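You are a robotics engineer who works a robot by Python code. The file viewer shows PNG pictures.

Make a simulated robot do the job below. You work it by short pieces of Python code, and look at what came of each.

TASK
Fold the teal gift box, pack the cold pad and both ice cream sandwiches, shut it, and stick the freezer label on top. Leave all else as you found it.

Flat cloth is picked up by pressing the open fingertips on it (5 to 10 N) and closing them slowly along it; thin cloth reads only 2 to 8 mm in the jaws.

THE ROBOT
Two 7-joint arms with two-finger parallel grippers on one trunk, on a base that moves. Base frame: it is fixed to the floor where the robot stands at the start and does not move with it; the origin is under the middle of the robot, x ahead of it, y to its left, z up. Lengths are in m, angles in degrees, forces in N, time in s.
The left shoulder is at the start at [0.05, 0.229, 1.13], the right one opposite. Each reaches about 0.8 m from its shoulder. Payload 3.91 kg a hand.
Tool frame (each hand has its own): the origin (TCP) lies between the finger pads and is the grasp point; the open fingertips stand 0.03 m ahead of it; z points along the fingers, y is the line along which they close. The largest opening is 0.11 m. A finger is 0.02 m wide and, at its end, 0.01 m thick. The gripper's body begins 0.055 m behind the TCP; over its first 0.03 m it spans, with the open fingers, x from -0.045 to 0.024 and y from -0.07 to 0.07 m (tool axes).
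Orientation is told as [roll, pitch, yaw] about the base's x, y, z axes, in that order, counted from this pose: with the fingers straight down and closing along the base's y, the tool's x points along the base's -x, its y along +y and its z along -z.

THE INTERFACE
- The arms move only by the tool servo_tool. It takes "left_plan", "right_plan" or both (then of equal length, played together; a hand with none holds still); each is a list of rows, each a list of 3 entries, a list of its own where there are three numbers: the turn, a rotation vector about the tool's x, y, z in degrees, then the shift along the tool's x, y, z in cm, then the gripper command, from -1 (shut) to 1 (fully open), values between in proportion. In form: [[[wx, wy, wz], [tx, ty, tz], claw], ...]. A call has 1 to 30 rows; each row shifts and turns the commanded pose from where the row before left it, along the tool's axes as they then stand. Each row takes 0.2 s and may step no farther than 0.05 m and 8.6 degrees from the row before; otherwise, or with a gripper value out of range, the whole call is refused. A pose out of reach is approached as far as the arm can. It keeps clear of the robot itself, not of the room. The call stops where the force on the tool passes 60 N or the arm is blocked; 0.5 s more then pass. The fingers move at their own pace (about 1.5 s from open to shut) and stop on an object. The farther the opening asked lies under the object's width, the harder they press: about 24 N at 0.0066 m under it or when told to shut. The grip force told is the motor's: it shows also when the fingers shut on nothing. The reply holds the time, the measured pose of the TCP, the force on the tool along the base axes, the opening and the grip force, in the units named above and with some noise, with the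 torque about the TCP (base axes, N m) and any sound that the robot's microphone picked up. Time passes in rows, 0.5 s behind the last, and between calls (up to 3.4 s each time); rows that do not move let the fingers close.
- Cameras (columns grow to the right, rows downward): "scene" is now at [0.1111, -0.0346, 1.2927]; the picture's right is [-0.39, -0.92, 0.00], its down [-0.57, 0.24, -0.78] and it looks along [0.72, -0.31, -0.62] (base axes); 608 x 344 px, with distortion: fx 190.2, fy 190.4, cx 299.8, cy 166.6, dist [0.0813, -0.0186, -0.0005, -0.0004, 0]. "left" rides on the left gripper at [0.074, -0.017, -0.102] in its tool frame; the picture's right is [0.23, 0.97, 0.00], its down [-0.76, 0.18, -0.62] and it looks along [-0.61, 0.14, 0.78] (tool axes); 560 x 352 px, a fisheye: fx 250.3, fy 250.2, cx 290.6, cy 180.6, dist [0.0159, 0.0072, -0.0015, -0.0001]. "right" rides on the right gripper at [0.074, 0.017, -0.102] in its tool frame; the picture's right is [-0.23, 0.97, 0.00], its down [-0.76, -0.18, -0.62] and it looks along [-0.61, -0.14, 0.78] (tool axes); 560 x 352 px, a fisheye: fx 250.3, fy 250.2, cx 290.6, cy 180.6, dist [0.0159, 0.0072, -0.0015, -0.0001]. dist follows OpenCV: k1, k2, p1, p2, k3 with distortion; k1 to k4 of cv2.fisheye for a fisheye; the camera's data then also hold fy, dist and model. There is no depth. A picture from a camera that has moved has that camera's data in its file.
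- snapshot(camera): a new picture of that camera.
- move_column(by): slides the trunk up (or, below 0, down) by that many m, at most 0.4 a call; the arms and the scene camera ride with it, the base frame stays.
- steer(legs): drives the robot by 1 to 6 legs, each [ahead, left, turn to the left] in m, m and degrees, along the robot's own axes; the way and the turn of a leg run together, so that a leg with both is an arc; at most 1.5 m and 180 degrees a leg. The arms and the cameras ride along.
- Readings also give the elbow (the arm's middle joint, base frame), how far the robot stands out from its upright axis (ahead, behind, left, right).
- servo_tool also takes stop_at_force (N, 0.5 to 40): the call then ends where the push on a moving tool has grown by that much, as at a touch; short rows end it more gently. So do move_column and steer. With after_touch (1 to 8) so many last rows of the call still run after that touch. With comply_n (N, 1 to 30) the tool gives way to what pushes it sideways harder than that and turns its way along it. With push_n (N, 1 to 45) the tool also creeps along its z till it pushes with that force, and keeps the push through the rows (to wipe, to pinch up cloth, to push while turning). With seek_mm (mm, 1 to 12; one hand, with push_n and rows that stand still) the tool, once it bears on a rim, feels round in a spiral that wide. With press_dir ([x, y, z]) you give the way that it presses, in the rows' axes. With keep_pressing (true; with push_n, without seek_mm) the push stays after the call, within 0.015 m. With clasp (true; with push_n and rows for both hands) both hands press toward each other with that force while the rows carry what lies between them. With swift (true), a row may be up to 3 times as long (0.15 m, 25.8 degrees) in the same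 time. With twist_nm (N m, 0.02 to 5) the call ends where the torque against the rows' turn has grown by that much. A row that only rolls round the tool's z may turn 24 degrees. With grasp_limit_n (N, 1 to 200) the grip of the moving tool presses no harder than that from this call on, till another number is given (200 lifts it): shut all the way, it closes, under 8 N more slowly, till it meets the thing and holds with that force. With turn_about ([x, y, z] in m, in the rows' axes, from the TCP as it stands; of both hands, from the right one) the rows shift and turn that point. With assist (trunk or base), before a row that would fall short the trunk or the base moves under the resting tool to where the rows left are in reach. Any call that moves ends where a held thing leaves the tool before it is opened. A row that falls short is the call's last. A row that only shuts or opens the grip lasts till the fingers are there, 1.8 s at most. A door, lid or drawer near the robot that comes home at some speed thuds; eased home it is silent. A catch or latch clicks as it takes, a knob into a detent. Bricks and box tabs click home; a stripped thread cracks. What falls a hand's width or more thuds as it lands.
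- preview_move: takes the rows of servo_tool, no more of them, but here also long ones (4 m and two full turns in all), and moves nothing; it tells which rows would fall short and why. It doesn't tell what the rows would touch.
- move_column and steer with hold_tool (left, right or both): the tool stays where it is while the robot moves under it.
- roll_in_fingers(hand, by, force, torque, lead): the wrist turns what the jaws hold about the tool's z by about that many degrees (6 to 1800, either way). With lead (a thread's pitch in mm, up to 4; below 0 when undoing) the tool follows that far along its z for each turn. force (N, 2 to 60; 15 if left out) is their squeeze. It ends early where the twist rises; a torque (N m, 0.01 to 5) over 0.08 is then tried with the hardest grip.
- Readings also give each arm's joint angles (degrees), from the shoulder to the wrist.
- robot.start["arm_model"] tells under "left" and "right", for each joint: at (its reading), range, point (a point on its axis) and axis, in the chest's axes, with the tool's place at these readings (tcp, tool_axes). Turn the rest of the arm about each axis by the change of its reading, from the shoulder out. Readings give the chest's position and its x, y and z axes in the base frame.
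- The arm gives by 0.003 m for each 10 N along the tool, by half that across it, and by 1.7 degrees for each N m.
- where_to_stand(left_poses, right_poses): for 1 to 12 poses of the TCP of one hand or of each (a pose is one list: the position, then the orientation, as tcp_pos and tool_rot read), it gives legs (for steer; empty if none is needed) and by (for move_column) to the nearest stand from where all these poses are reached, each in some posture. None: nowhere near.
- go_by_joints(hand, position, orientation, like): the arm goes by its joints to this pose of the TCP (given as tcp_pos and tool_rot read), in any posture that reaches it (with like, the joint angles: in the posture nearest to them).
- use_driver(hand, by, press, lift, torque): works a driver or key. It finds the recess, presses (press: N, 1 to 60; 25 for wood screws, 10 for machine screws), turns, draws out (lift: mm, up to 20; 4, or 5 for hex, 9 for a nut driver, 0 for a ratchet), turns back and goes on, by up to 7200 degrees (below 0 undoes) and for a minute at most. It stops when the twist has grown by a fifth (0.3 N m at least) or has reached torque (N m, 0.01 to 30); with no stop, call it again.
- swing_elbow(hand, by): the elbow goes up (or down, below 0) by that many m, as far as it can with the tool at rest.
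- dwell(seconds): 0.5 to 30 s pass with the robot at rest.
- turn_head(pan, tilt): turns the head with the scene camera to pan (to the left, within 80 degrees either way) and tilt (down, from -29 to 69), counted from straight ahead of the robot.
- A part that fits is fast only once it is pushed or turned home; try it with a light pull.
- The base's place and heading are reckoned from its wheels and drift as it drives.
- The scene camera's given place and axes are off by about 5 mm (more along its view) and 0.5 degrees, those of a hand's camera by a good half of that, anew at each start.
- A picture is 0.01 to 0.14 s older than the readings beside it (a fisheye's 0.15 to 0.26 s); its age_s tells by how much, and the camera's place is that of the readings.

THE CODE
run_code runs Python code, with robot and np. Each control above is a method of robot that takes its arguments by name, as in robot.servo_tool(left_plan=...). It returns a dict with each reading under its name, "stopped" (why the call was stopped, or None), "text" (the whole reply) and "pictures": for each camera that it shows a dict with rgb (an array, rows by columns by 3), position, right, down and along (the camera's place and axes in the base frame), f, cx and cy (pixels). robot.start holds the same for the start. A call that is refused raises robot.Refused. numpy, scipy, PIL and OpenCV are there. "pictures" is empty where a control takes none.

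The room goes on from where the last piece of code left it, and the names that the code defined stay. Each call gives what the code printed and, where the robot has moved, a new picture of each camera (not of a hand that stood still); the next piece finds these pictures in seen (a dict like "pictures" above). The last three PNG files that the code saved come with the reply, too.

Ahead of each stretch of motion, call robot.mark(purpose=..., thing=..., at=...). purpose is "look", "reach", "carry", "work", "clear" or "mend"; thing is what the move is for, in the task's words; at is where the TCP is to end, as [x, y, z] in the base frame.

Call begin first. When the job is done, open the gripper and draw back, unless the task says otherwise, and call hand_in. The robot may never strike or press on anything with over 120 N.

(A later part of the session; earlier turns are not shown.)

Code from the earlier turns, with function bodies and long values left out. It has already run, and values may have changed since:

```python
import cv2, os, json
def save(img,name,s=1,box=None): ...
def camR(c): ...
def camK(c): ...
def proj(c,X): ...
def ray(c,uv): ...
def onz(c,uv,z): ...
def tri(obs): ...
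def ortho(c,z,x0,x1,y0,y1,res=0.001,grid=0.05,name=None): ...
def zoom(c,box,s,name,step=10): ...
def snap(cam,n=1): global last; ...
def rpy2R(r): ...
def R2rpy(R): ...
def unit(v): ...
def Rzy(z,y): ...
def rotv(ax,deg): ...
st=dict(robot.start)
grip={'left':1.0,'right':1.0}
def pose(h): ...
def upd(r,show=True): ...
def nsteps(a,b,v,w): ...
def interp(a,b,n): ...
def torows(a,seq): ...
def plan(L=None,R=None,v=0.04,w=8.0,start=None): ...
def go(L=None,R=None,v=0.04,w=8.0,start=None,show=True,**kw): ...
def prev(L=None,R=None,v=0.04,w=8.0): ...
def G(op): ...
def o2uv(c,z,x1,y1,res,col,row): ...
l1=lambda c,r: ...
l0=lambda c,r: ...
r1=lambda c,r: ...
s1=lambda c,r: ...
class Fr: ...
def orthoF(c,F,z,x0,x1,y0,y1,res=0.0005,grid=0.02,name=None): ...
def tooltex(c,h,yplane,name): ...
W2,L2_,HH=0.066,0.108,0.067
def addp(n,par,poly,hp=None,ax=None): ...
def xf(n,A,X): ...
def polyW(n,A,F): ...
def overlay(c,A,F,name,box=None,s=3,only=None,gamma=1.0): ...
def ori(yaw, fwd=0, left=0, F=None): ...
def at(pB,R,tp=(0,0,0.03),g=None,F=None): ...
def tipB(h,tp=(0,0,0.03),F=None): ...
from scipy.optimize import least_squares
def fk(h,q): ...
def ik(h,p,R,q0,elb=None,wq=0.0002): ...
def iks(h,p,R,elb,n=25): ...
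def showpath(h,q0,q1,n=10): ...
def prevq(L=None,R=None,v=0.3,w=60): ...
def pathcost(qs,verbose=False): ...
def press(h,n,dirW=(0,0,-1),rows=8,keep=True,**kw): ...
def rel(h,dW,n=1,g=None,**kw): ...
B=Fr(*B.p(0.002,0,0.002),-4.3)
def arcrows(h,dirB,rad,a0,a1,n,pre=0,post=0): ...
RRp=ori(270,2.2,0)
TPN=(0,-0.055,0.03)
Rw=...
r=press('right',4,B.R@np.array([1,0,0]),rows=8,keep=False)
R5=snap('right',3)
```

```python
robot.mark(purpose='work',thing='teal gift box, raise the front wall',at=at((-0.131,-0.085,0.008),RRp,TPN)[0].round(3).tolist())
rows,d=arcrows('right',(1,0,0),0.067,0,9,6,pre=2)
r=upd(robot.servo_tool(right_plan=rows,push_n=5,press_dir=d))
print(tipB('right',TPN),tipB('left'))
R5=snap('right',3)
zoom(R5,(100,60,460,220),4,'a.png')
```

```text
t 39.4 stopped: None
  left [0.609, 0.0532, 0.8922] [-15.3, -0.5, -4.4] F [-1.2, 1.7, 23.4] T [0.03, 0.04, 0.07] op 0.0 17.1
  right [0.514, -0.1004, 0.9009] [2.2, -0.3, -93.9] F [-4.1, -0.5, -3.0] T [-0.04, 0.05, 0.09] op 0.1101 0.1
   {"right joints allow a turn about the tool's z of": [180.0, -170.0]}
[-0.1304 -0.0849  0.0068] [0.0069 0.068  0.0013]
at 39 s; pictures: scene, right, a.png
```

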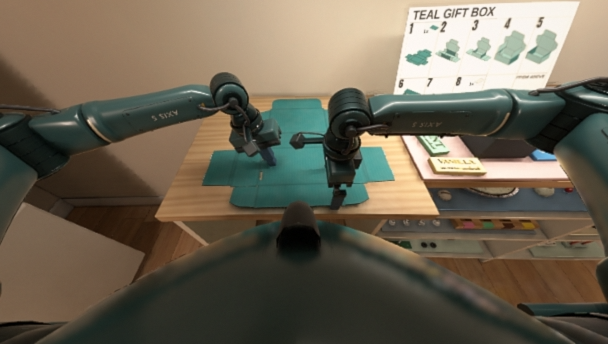

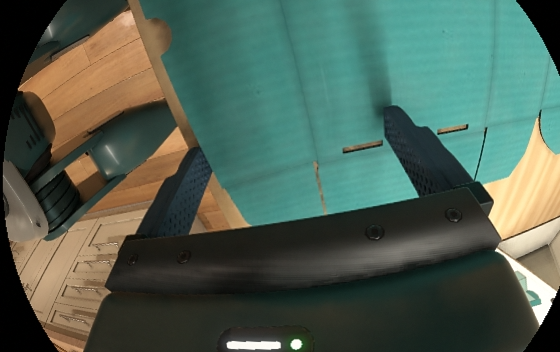

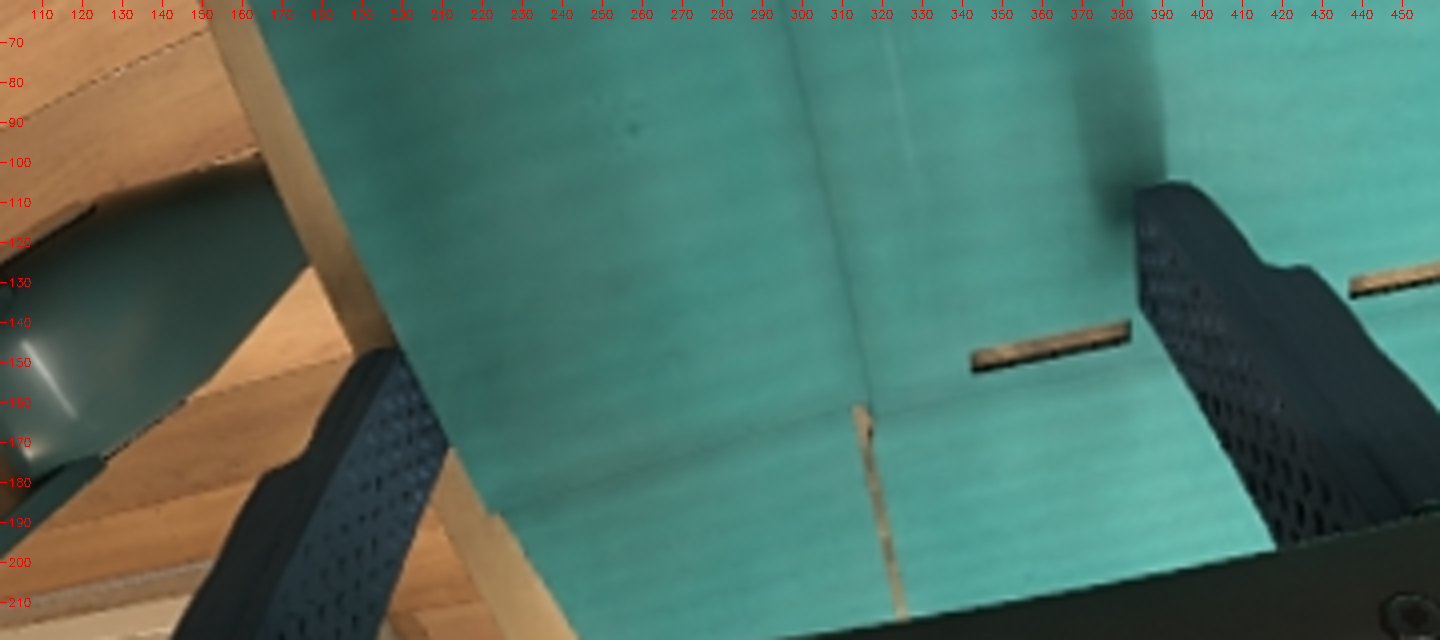

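```python
robot.mark(purpose='work',thing='teal gift box, raise the front wall',at=at((-0.118,-0.085,0.036),RRp,TPN)[0].round(3).tolist())
rows,d=arcrows('right',(1,0,0),0.067,8,35,9,post=4)
r=upd(robot.servo_tool(right_plan=rows,push_n=6.5,press_dir=d))
print(tipB('right',TPN),tipB('left'),r.get('right_mean force'))
R5=snap('right',3)
overlay(R5,{'front':35},B,'a.png',(60,0,520,240),3)
```

```text
t 42.4 stopped: None
  left [0.6093, 0.053, 0.8922] [-15.3, -0.5, -4.4] F [-0.2, 1.8, 23.2] T [0.04, 0.02, 0.05] op 0.0 17.0
  right [0.5482, -0.1023, 0.9319] [2.4, -0.1, -94.0] F [1.0, -0.1, -0.9] T [0.03, -0.03, 0.0] op 0.1101 0.1
   {"right joints allow a turn about the tool's z of": [180.0, -160.0]}
[-0.096  -0.0841  0.0376] [0.0072 0.0678 0.0013] [0.1, -0.14, 0.15]
at 42 s; pictures: scene, right, a.png
```

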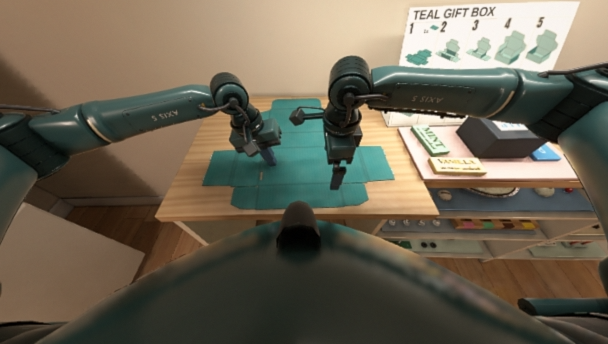

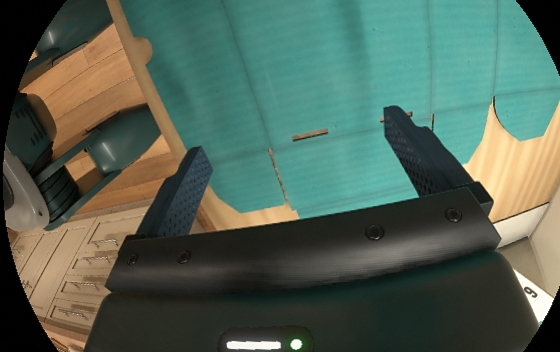

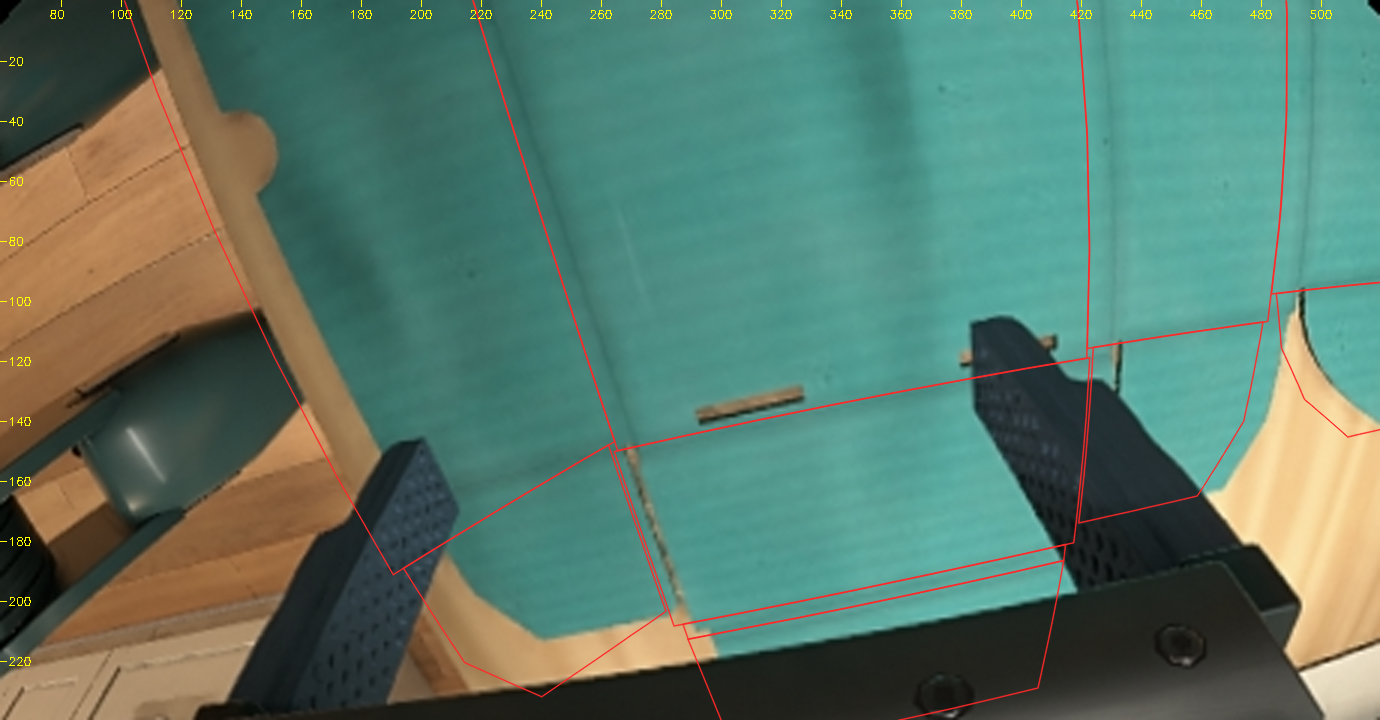

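```python
Bn=Fr(*B.p(-0.045,0,0),B.yaw)
RRq=ori(270,18,15)
print(prevq(R=[at((-0.145,-0.07,0.02),RRq,TPN,F=Bn),at((-0.145,-0.07,-0.018),RRq,TPN,F=Bn),at((-0.125,-0.07,-0.018),RRq,TPN,F=Bn),at((-0.10,-0.07,0.035),RRq,TPN,F=Bn)],v=0.04,w=8))
def slide(h,dW,n,push,keep=True,post=0):
    p,R=pose(h); rows=[[[0,0,0],(100*R.T@np.array(dW)/n).tolist(),grip[h]]]*n+[[[0,0,0],[0,0,0],grip[h]]]*post
    return upd(robot.servo_tool(**{h+'_plan':rows},push_n=push,press_dir=(R.T@np.array([0,0,-1.])).tolist(),keep_pressing=keep))
robot.mark(purpose='work',thing='teal gift box, slide it to the desk edge',at=(pose('left')[0]+B.R@np.array([-0.045,0,0])).round(3).tolist())
r=slide('left',B.R@np.array([-0.045,0,0]),8,14)
print(tipB('left'))
S5=snap('scene',3);L5=snap('left',3);R5=snap('right',3)
orthoF(S5,B,0,-0.22,0.36,-0.36,0.36,0.0005,name='a.png')
```

```text
right hand would fall short: row 3 (row 3: joint 4 at its end (1 is at the shoulder); short by 0.008 m and 2.0 degrees; another posture of the arm reaches the last pose; with assist the robot looks for a place from which the rows are in reach)
t 44.5 stopped: None
  left [0.5663, 0.0568, 0.8935] [-15.3, -0.9, -4.3] F [5.8, 1.0, 14.1] T [0.06, -0.18, 0.01] op 0.0 17.0
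  right [0.5493, -0.1029, 0.9318] [2.4, -0.1, -94.2] F [-0.6, -0.5, 0.2] T [0.03, -0.01, 0.06] op 0.1101 0.0
   {"left joints allow a turn about the tool's z of": [60.0, -280.0]}
[-0.0357  0.0684  0.0026]
at 44 s; pictures: scene, left, a.png
```

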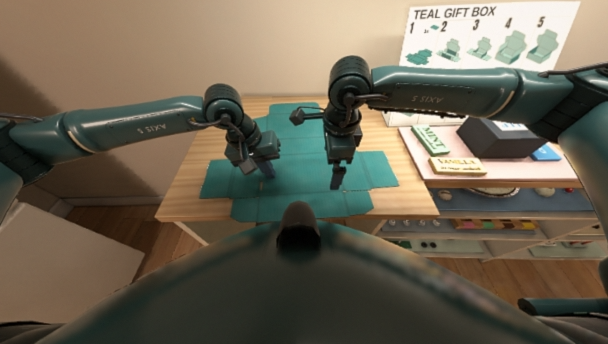

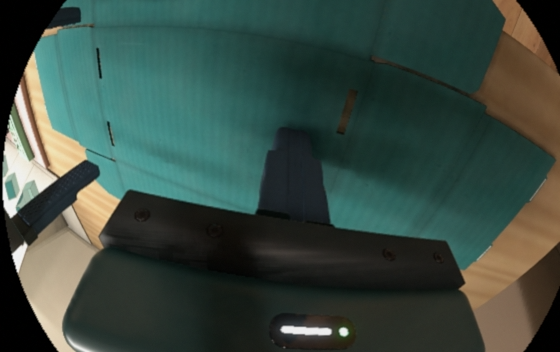

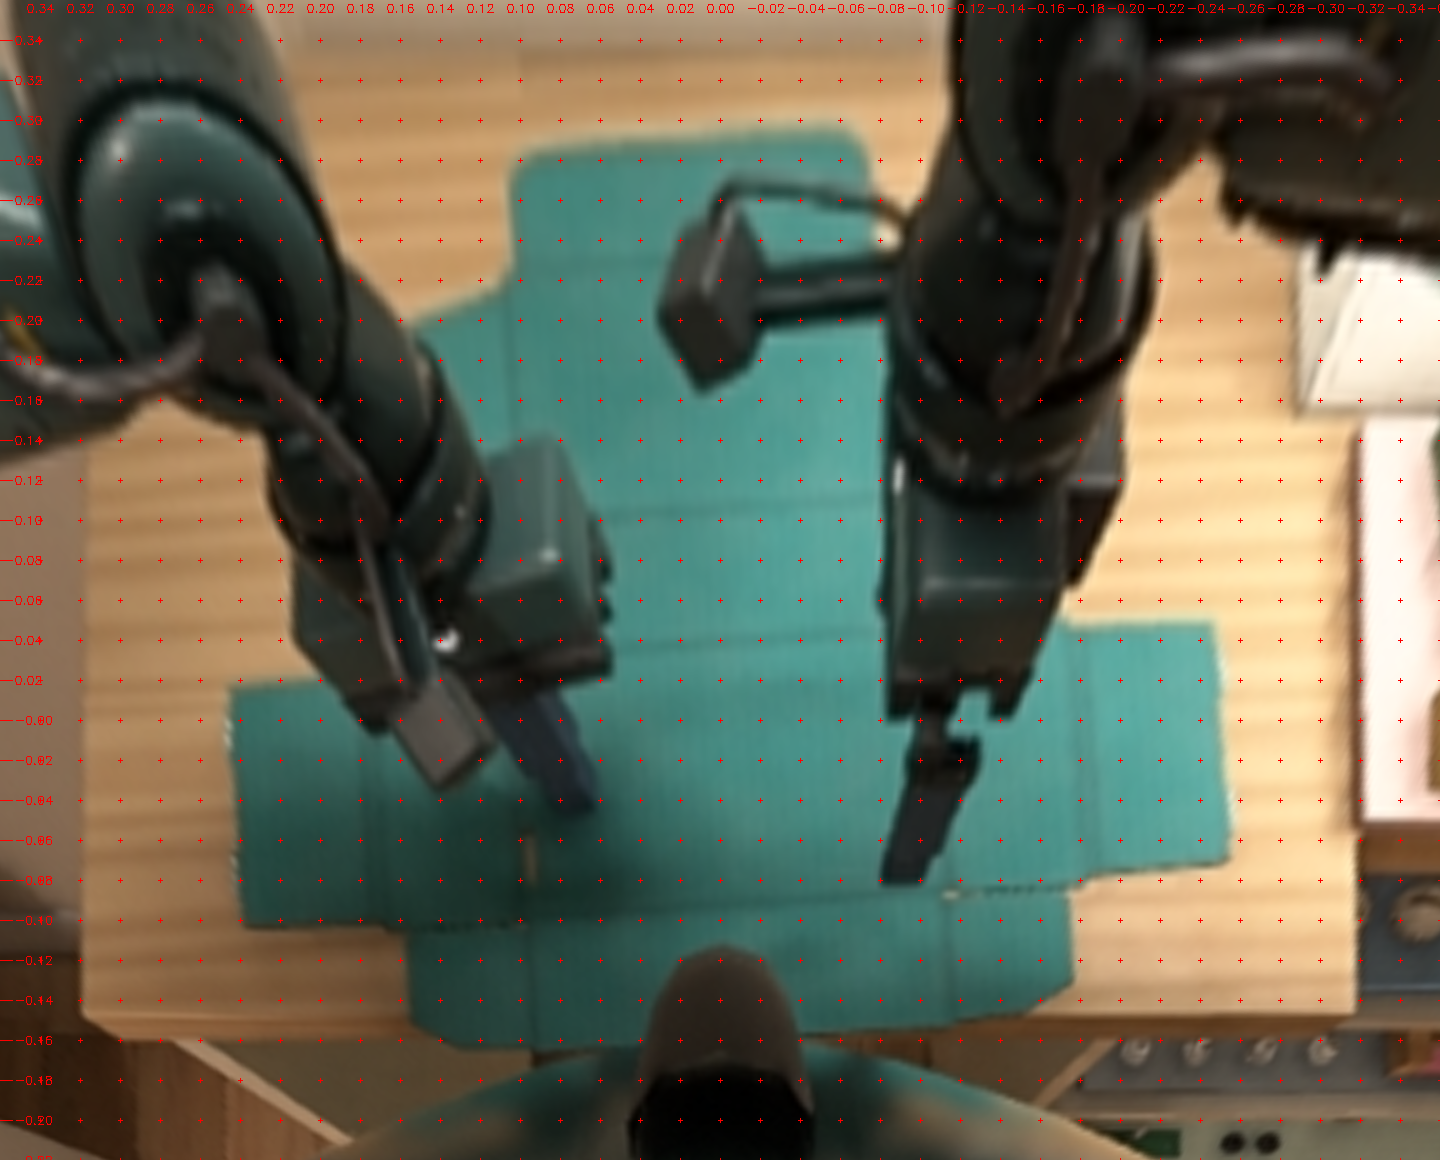

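```python
T=Fr(*B.o,B.yaw)   # desk frame: front edge at x=-0.147
B=Fr(*B.p(-0.0273,-0.0052,0),B.yaw+3.6)
orthoF(L5,B,0,-0.09,0.10,-0.14,0.26,0.0003,name='a.png')
orthoF(R5,B,0,-0.15,0.16,-0.26,0.05,0.0003,name='b.png')
print(B.o,B.yaw,tipB('left'),tipB('right',TPN))
```

```text
[ 0.5691 -0.0251  0.862 ] -0.6999999999999997 [-0.0038  0.0739  0.0026] [-0.0724 -0.0748  0.0375]
at 44 s; pictures: a.png, b.png
```

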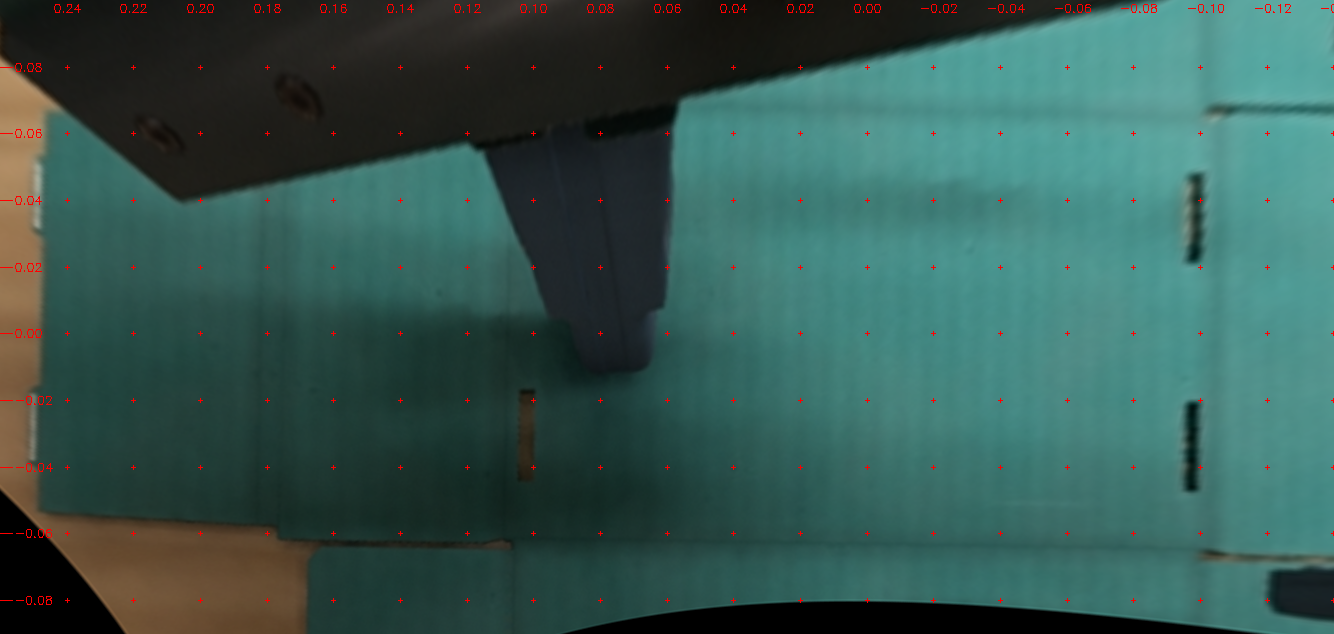

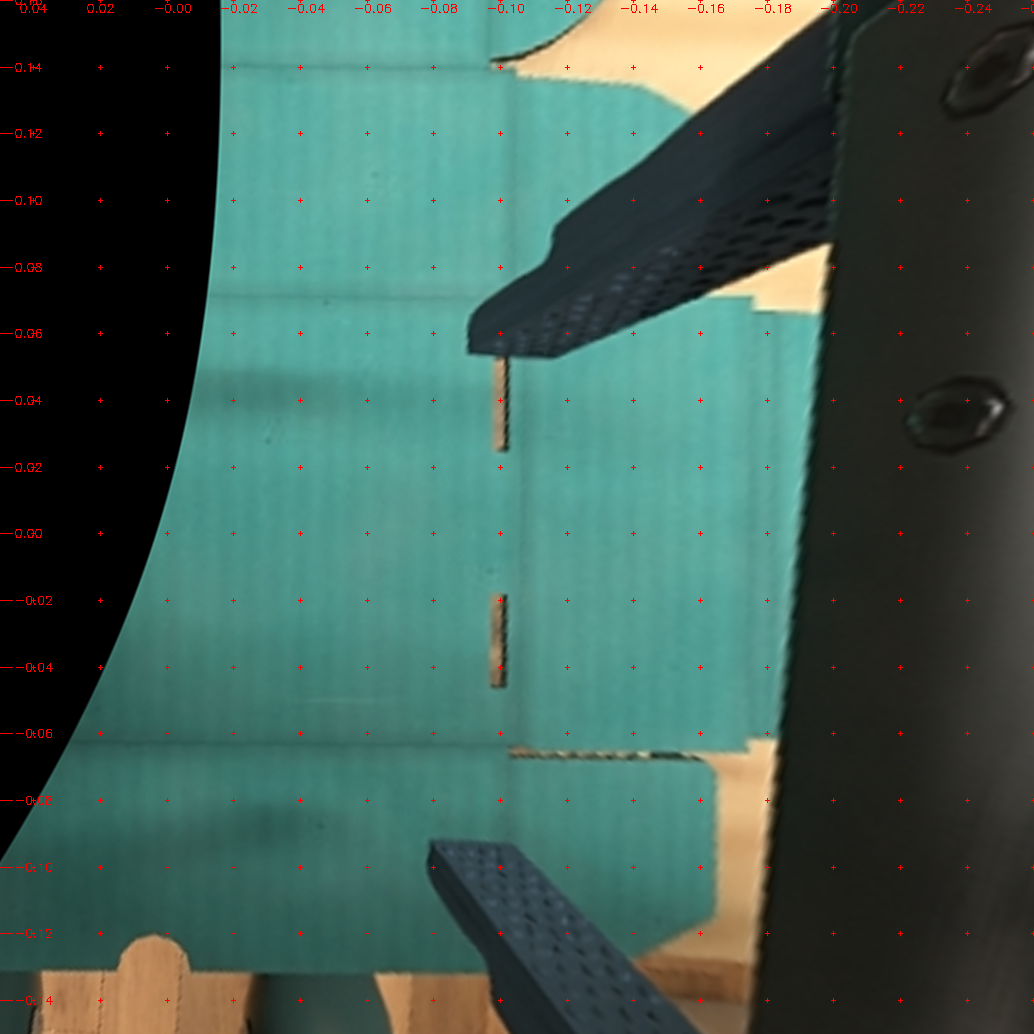

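```python
B=Fr(*B.p(0.002,0.002,0),B.yaw-0.3)
def frontpath(R,al,y=-0.07):
    up=np.array([-np.sin(np.radians(al)),0,np.cos(np.radians(al))]); W=[]
    def E(th,r=0.068): t=np.radians(th); return np.array([-W2-r*np.cos(t),y,-0.001+r*np.sin(t)])+0.0012*np.array([-np.sin(t),0,-np.cos(t)])
    for th,s in((0,.013),(8,.012),(16,.010),(24,.009),(32,.008),(41,.009),(50,.011),(60,.013)): W.append(at(E(th)-s*up,R,TPN))
    for th in(72,84,96,108,120): W.append(at(E(th,0.054),R,TPN))
    return W
for al,lf in((25,20),(25,30),(22,25),(30,35)):
    R=ori(270,al,lf); W=frontpath(R,al); d=B.R@np.array([-0.008,0,0])
    pre=[(W[0][0]+d*1.5+np.array([0,0,0.035]),R),(W[0][0]+d,R)]
    print(al,lf,prevq(R=pre+W,v=0.04,w=8)[:200]); print(ik('right',W[0][0]+d,R,st['right_joint angles'],1.07,1e-6))
print([T.inv(w[0]+w[1]@np.array(TPN)) for w in frontpath(ori(270,25,25),25)[:3]])
```

```text
25 20 right hand would fall short: row 4 (row 4: joint 4 at its end (1 is at the shoulder); short by 0.009 m and 3.0 degrees; another posture of the arm reaches the last pose; with assist the robot looks fo
(array([  72.9935,   50.3763,  -93.4758,  144.    , -135.0636,   69.4436,    0.9105]), np.float64(8.398970016331986e-05), np.float64(0.015544238552193492), array([ 0.3734, -0.465 ,  1.07  ]))
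25 30 right hand would fall short: row 5 (row 5: joint 4 at its end (1 is at the shoulder); short by 0.008 m and 3.0 degrees; another posture of the arm reaches the last pose; with assist the robot looks fo
(array([  69.1364,   59.1772,  -92.3948,  143.0619, -133.5314,   53.3641,   -8.0153]), np.float64(1.991736878239574e-10), np.float64(1.0424846787387843e-07), array([ 0.3319, -0.4917,  1.07  ]))
22 25 every row is in reach
(array([  71.2623,   54.6379,  -91.8182,  142.0359, -129.8919,   61.2273,   -5.1803]), np.float64(1.6963308672943136e-10), np.float64(8.80832615633445e-08), array([ 0.354 , -0.4787,  1.07  ]))
30 35 right hand would fall short: row 6 (row 6: joint 4 at its end (1 is at the shoulder); short by 0.015 m and 8.0 degrees; another posture of the arm reaches the last pose; with assist the robot looks fo
(array([  66.2883,   63.7159,  -93.3018,  144.    , -139.8082,   44.5786,  -10.4292]), np.float64(0.0010469993559848788), np.float64(0.20113283264562473), array([ 0.3084, -0.503 ,  1.07  ]))
[array([-0.1497, -0.0804, -0.014 ]), array([-0.1496, -0.0804, -0.0036]), array([-0.1487, -0.0803,  0.0075])]
at 44 s; pictures: scene
```

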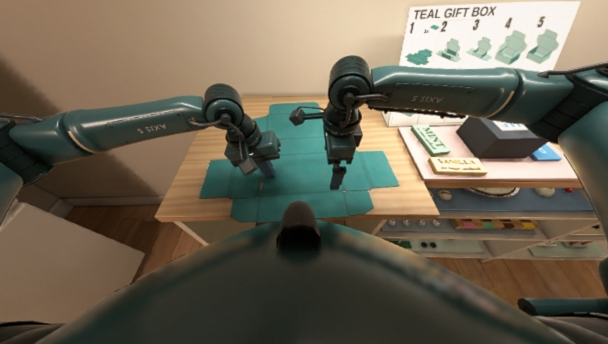

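```python
RRq=ori(270,22,22); WF=frontpath(RRq,22,-0.062); dx=B.R@np.array([-0.001,0,0])
RLh=ori(0,0,-15)
robot.mark(purpose='reach',thing='teal gift box, front wall from below',at=WF[0][0].round(3).tolist())
pl=tipB('left')
Lw=[at(pl+[0.003,-0.002,0.014],RLh),at((0.014,0.055,0.012),RLh),None]
Rw=[(WF[0][0]+dx*2+np.array([0,0,0.04]),RRq),(WF[0][0]+dx*7+np.array([0,0,0.018]),RRq),(WF[0][0]+dx*5,RRq)]
print(prevq(Lw,Rw,0.02,8))
r=go(Lw,Rw,v=[0.02,0.012,0.008]); print(tipB('left'),tipB('right',TPN))
r=press('left',24,rows=7); print(tipB('left'),tipB('right',TPN))
R5=snap('right',3)
overlay(R5,{},B,'a.png',(60,0,520,240),3)
```

```text
every row is in reach
t 46.5 stopped: None
  left [0.5807, 0.0396, 0.8944] [-14.7, 0.9, -1.2] F [-1.0, -0.3, 2.6] T [-0.01, 0.0, 0.02] op 0.0 17.1
  right [0.4772, -0.0943, 0.8937] [23.5, 20.3, -82.6] F [-0.2, 0.0, 0.6] T [-0.03, -0.02, -0.01] op 0.1101 0.0
   {"left joints allow a turn about the tool's z of": [60.0, -280.0], "right joints allow a turn about the tool's z of": [230.0, -220.0]}
[0.008  0.0553 0.0034] [-0.1332 -0.0614 -0.0147]
t 48.1 stopped: None
  left [0.5805, 0.0392, 0.8925] [-15.0, 0.4, -1.2] F [-2.1, 4.3, 23.4] T [0.12, 0.02, 0.0] op 0.0 16.9
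  right [0.4754, -0.0942, 0.894] [23.5, 20.3, -82.5] F [0.3, -0.5, 0.2] T [-0.03, 0.02, 0.0] op 0.1101 0.0
   {"left joints allow a turn about the tool's z of": [60.0, -280.0]}
[0.0081 0.0547 0.0015] [-0.135  -0.0614 -0.0144]
at 48 s; pictures: scene, right, left, a.png
```

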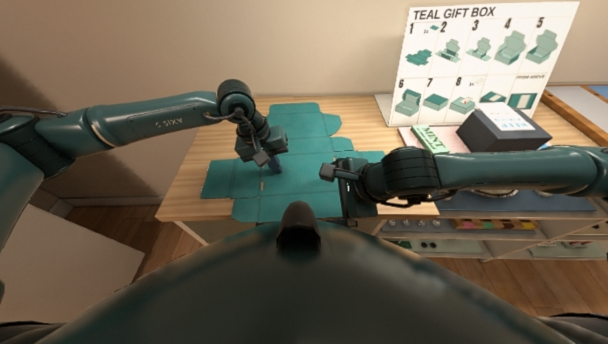

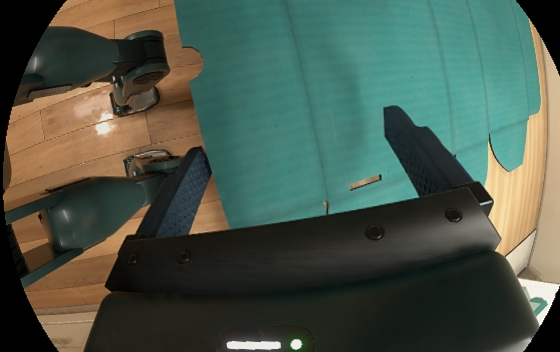

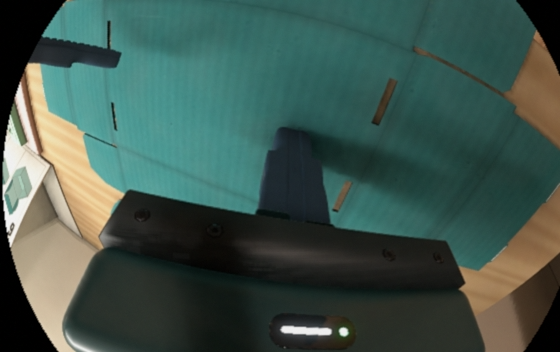

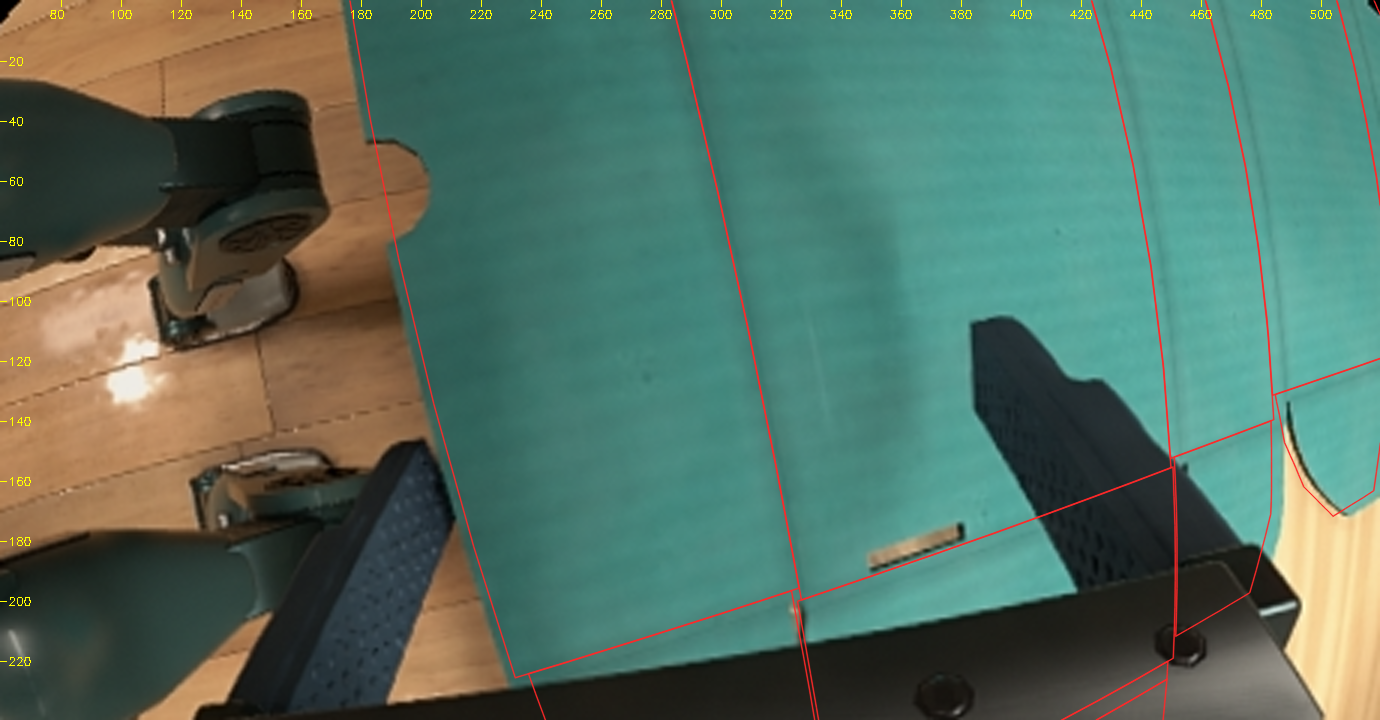

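```python
robot.mark(purpose='work',thing='teal gift box, raise the front wall',at=WF[-1][0].round(3).tolist())
r=go(R=WF[:8],v=0.005); print(tipB('left'),tipB('right',TPN))
R5=snap('right',2);L5=snap('left',2)
overlay(R5,{'front':60},B,'a.png',(60,0,520,240),3)
```

```text
t 53.0 stopped: None
  left [0.5814, 0.0383, 0.8916] [-15.1, 0.2, -1.1] F [-1.1, 1.6, 25.5] T [-0.04, 0.01, 0.09] op 0.0 16.7
  right [0.5116, -0.0949, 0.9544] [23.0, 20.3, -82.1] F [-4.9, -0.1, 0.9] T [0.04, 0.27, 0.04] op 0.1101 0.1
   {"right joints allow a turn about the tool's z of": [210.0, -170.0]}
[0.0091 0.0538 0.0006] [-0.0993 -0.062   0.0463]
at 53 s; pictures: scene, right, a.png
```

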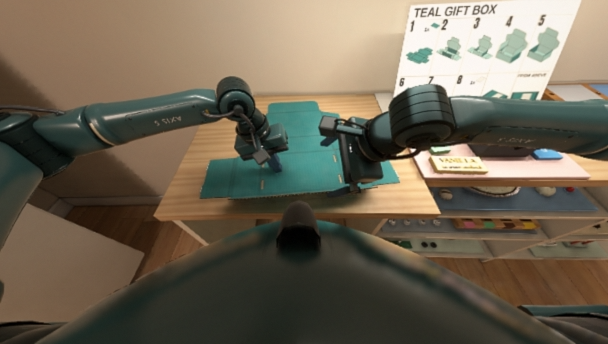

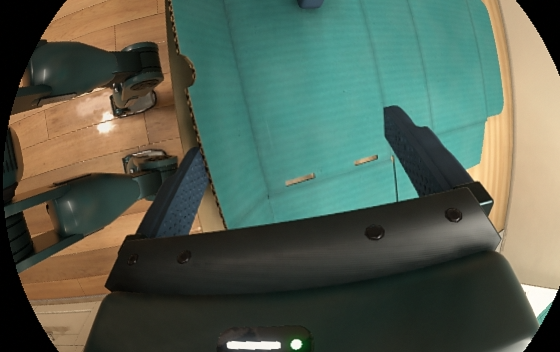

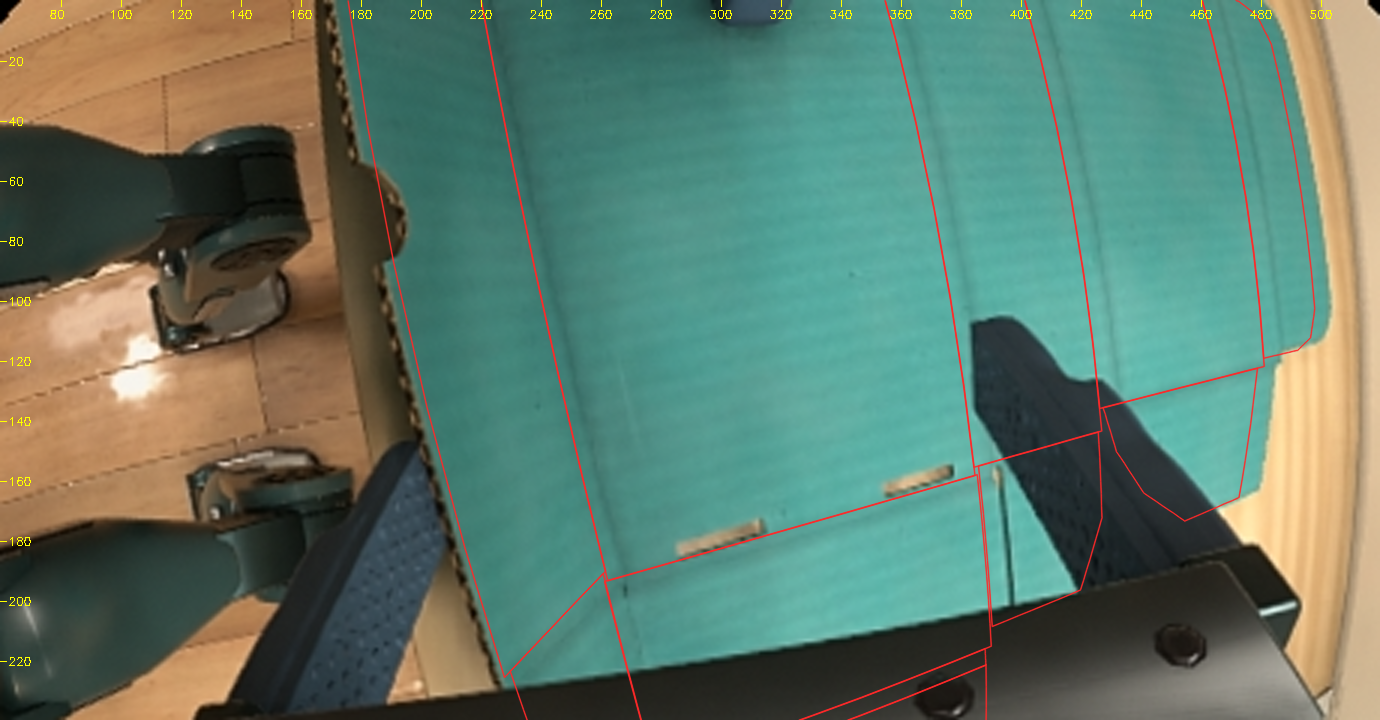

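```python
SL={'Ln':(-0.0335,0.1,0),'Lf':(0.0335,0.1,0),'Rn':(-0.0335,-0.1,0),'Rf':(0.0335,-0.1,0)}
def fitB(obs,F0=None,verbose=True):
    F0=F0 or B
    def f(x):
        F=Fr(x[0],x[1],F0.o[2],x[2]); return np.concatenate([(onz(c,uv,F.p(p)[2])[0]-F.p(p))[:2] for c,uv,p in obs])
    s=least_squares(f,[F0.o[0],F0.o[1],F0.yaw],x_scale=[1,1,500]); F=Fr(s.x[0],s.x[1],F0.o[2],s.x[2])
    if verbose: print('B',F.o,round(F.yaw,2),'res mm',(s.fun*1000).round(1))
    return F
def slots(c,F=None,which=SL,win=0.012):
    F=F or B; out=[]
    for k in which:
        x,y,_=SL[k]; res=0.0004; im=orthoF(c,F,0,x-0.024,x+0.024,y-win,y+win,res,0).astype(float)
        sc=(im[...,0]+3)/(im[...,1]+3); m=(sc>0.85)&(im.sum(2)>12)
        n,lab,stt,cen=cv2.connectedComponentsWithStats(m.astype(np.uint8))
        for i in range(1,n):
            if 55<stt[i,3]<82 and stt[i,2]<30 and stt[i,4]>200:
                X=F.p(x+0.024-cen[i][1]*res,y+win-cen[i][0]*res,0); out.append((c,proj(c,X)[0],SL[k])); print(k,F.inv(X),end='; ')
    print(); return out
B=fitB(slots(R5)+slots(L5))
```

```text
Rn [-0.0297 -0.1049  0.    ]; Rf [ 0.0418 -0.104   0.    ]; 
Ln [-0.0322  0.0965  0.    ]; Lf [0.0372 0.0973 0.    ]; 
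B [ 0.5753 -0.027   0.862 ] -0.02 res mm [-2.2 -0.5  2.3 -0.8 -1.3  0.9  1.2  0.5]
at 53 s; pictures: none, as the robot has not moved
```

```python
SL={'Ln':(-0.0352,0.1005,0),'Lf':(0.0352,0.1005,0),'Rn':(-0.0352,-0.1005,0),'Rf':(0.0352,-0.1005,0)}
def Ef(th,r,y): t=np.radians(th); return np.array([-W2-r*np.cos(t),y,-0.001+r*np.sin(t)])+0.0015*np.array([-np.sin(t),0,-np.cos(t)])
yy=tipB('right',TPN)[1]
W=[at(Ef(th,0.056,yy),RRq,TPN) for th in(72,84,96,108,122)]
r=go(R=W,v=0.007); print(tipB('left'),tipB('right',TPN))
R6=snap('right',2);L6=snap('left',2)
overlay(R6,{'front':122},B,'a.png',(60,0,520,240),3)
overlay(L6,{'front':122},B,'b.png',(20,0,540,240),3)
```

```text
t 55.7 stopped: None
  left [0.5816, 0.0382, 0.8916] [-15.3, 0.2, -1.1] F [-0.3, 0.5, 23.4] T [-0.02, 0.01, 0.06] op 0.0 16.4
  right [0.5791, -0.0965, 0.9563] [23.6, 20.2, -82.5] F [-3.8, 0.4, 0.6] T [-0.01, 0.2, 0.01] op 0.1101 0.1
   {"right joints allow a turn about the tool's z of": [220.0, -160.0]}
[0.006  0.0573 0.0007] [-0.0365 -0.0576  0.0478]
at 56 s; pictures: scene, right, a.png, b.png
```

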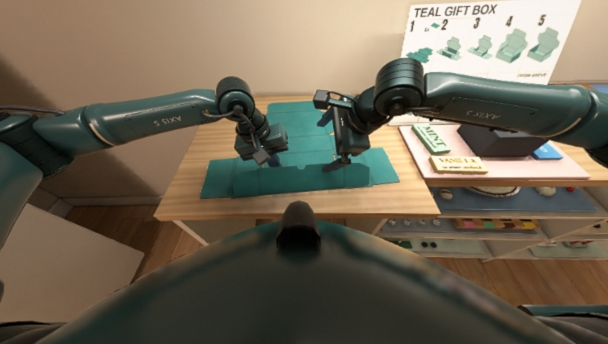

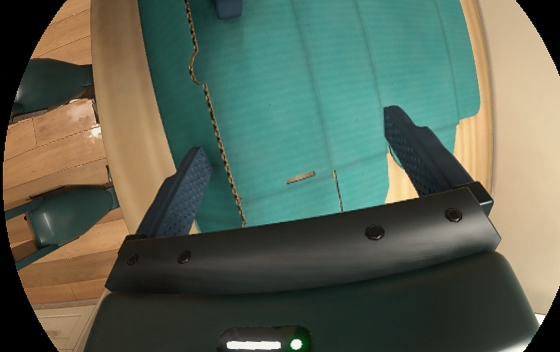

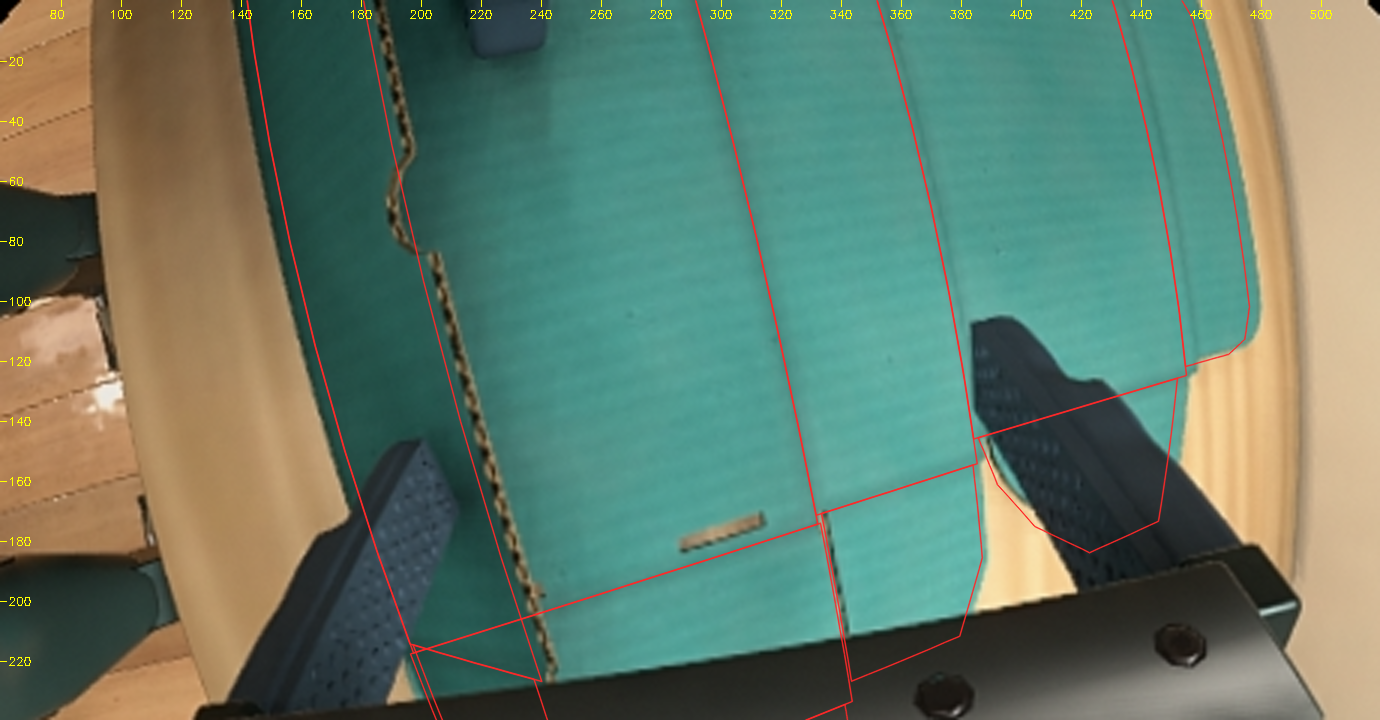

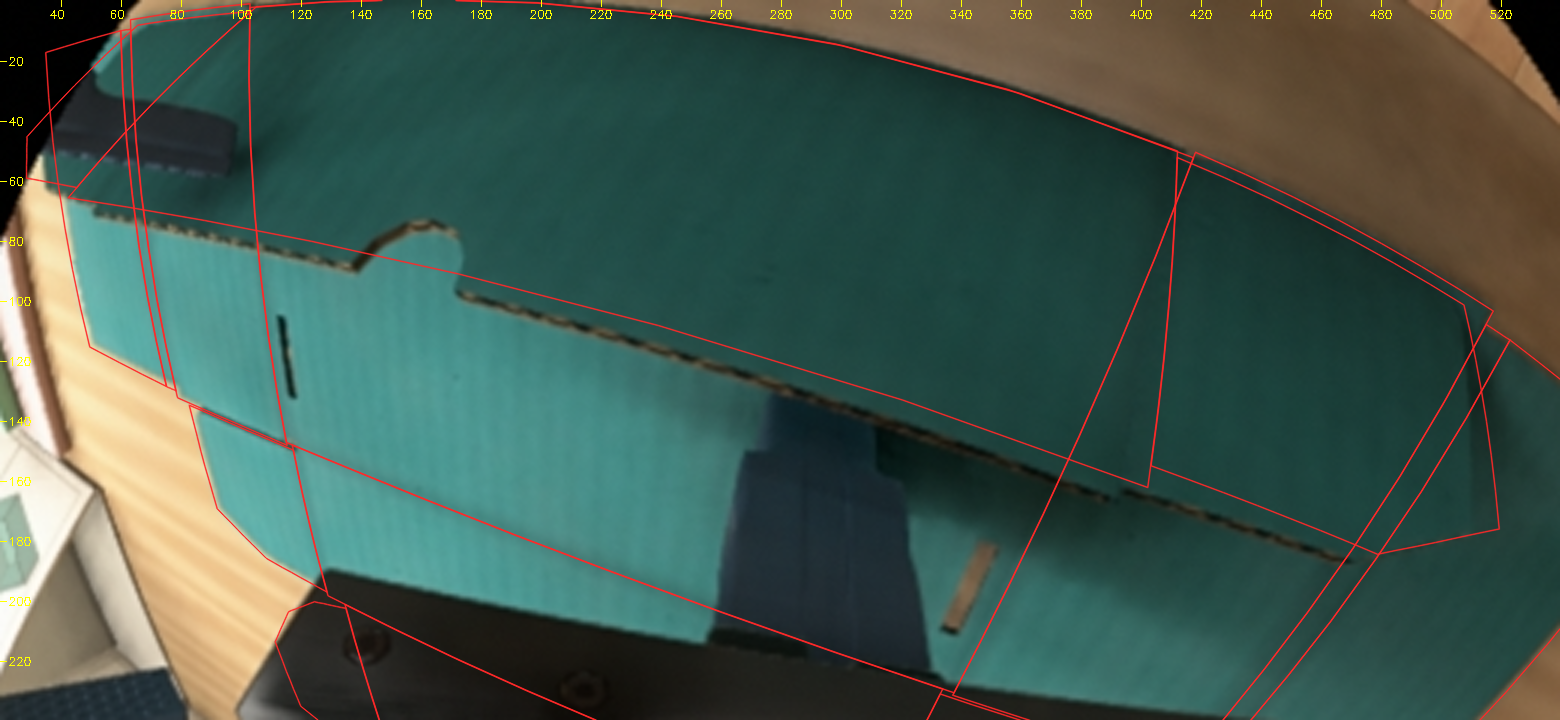

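```python
W=[at(Ef(th,0.056,yy),RRq,TPN) for th in(105,88,72)]
r=go(R=W,v=0.008); print(tipB('left'),tipB('right',TPN))
R6=snap('right',2);L6=snap('left',2)
overlay(R6,{'front':90},B,'a.png',(60,0,520,240),3)
overlay(L6,{'front':90},B,'b.png',(20,0,540,240),3)
```

```text
t 58.1 stopped: None
  left [0.5816, 0.0382, 0.8916] [-15.3, 0.3, -1.1] F [0.1, 0.6, 24.3] T [0.0, -0.01, 0.0] op 0.0 16.6
  right [0.5324, -0.0951, 0.9607] [23.9, 20.7, -82.4] F [-1.7, 0.6, 0.4] T [0.04, 0.09, -0.03] op 0.1101 0.1
   {"right joints allow a turn about the tool's z of": [210.0, -170.0]}
[0.006  0.0573 0.0007] [-0.083  -0.0558  0.0522]
at 58 s; pictures: scene, right, a.png, b.png
```

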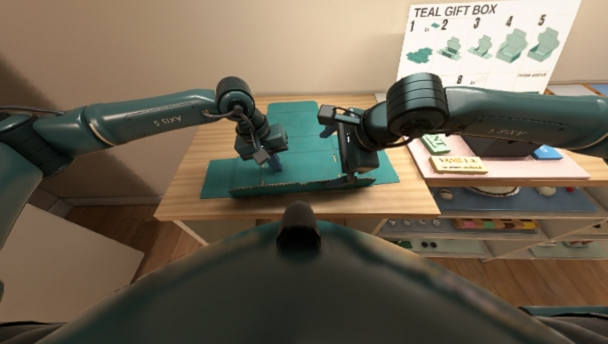

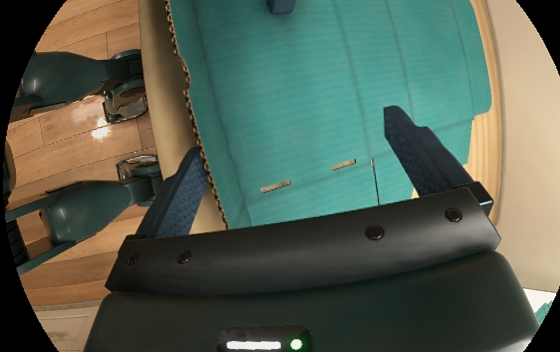

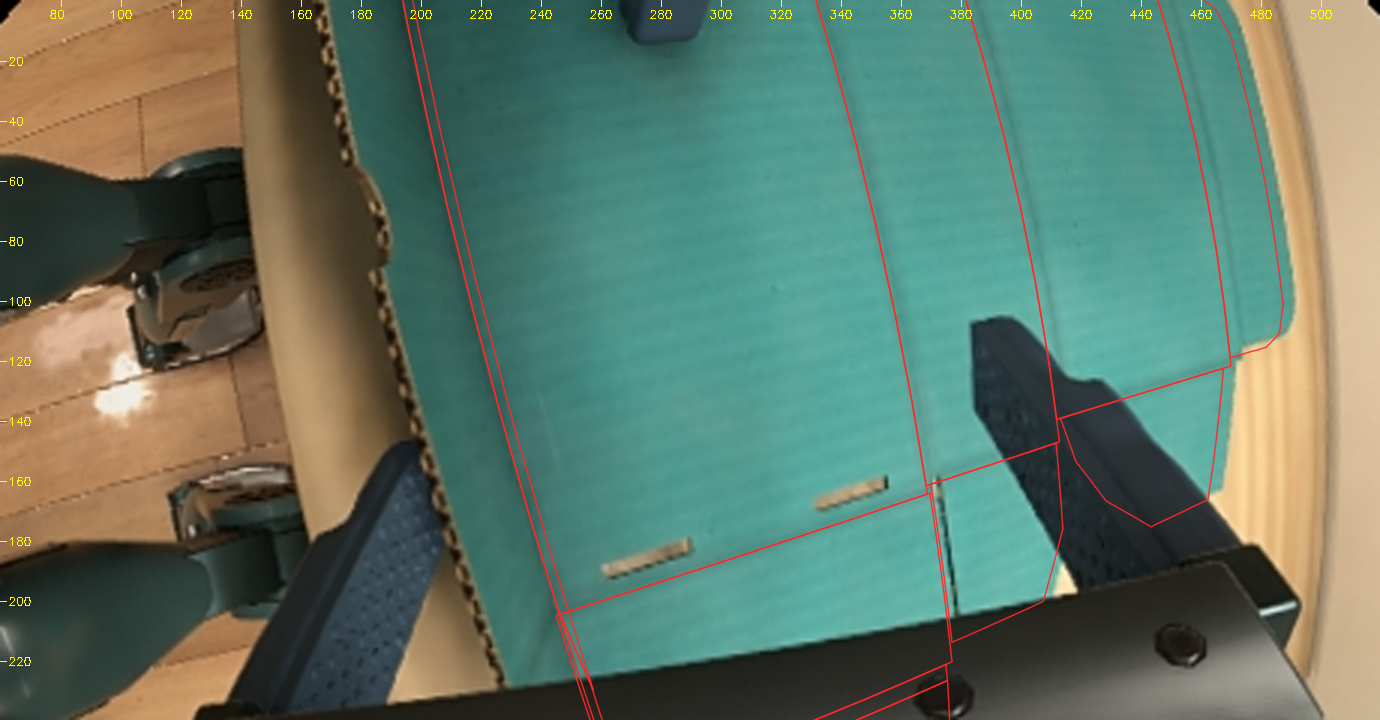

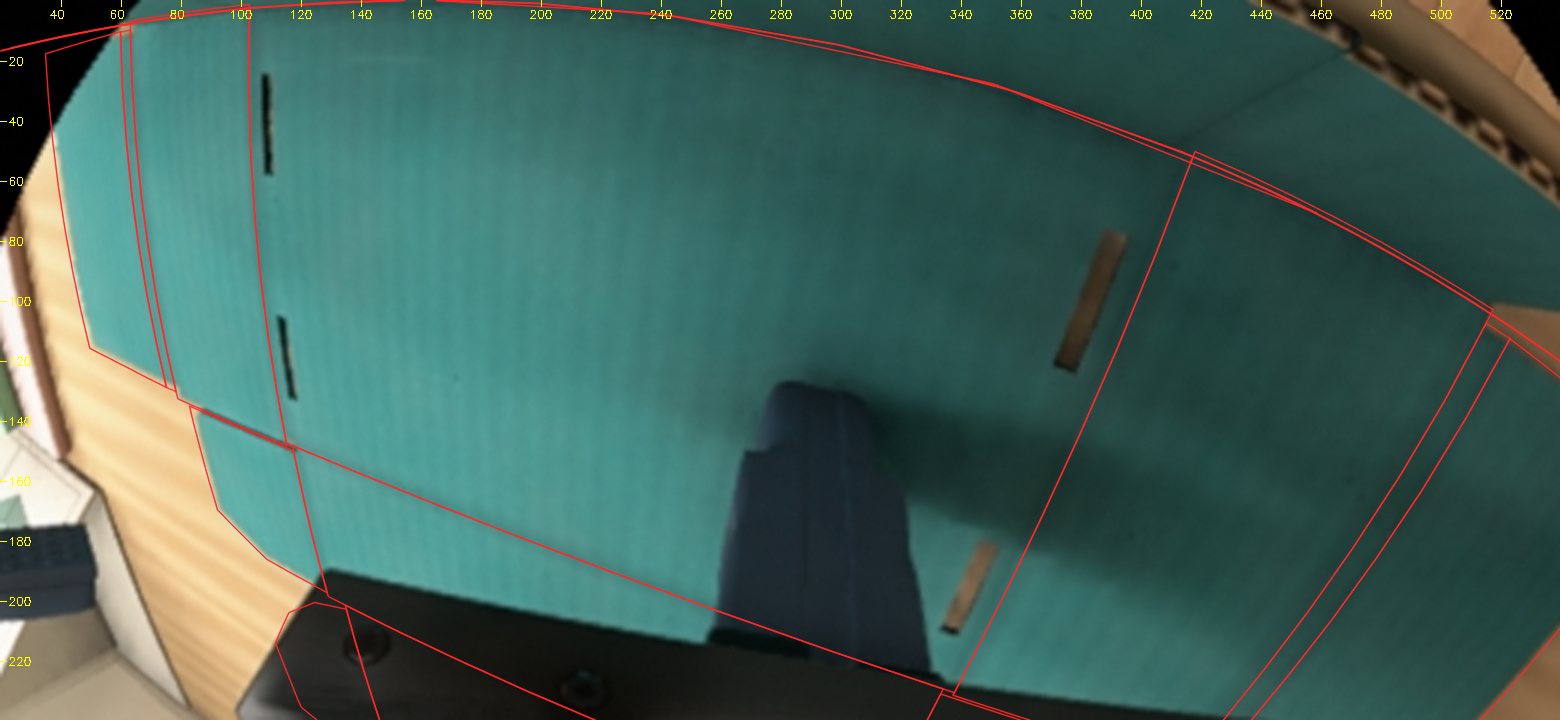

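```python
p0=tipB('right',TPN)
W=[at((-0.097,yy,0.043),RRq,TPN),at((-0.112,yy,0.032),RRq,TPN)]
r=go(R=W+[None]*3,v=0.006); print(tipB('left'),tipB('right',TPN),r.get('right_mean force'))
R6=snap('right',2);L6=snap('left',2)
overlay(R6,{'front':50},B,'a.png',(60,0,520,240),3)
```

```text
t 60.3 stopped: None
  left [0.5816, 0.0382, 0.8916] [-15.3, 0.3, -1.2] F [-1.3, 1.0, 24.7] T [0.01, -0.02, 0.03] op 0.0 17.4
  right [0.5049, -0.0945, 0.9391] [23.9, 20.1, -82.4] F [1.4, 0.4, 0.5] T [0.01, -0.02, 0.02] op 0.1101 0.1
   {"right joints allow a turn about the tool's z of": [210.0, -200.0]}
[0.0059 0.0573 0.0007] [-0.1105 -0.0557  0.0304] [0.14, 0.39, 0.31]
at 60 s; pictures: scene, right, a.png
```

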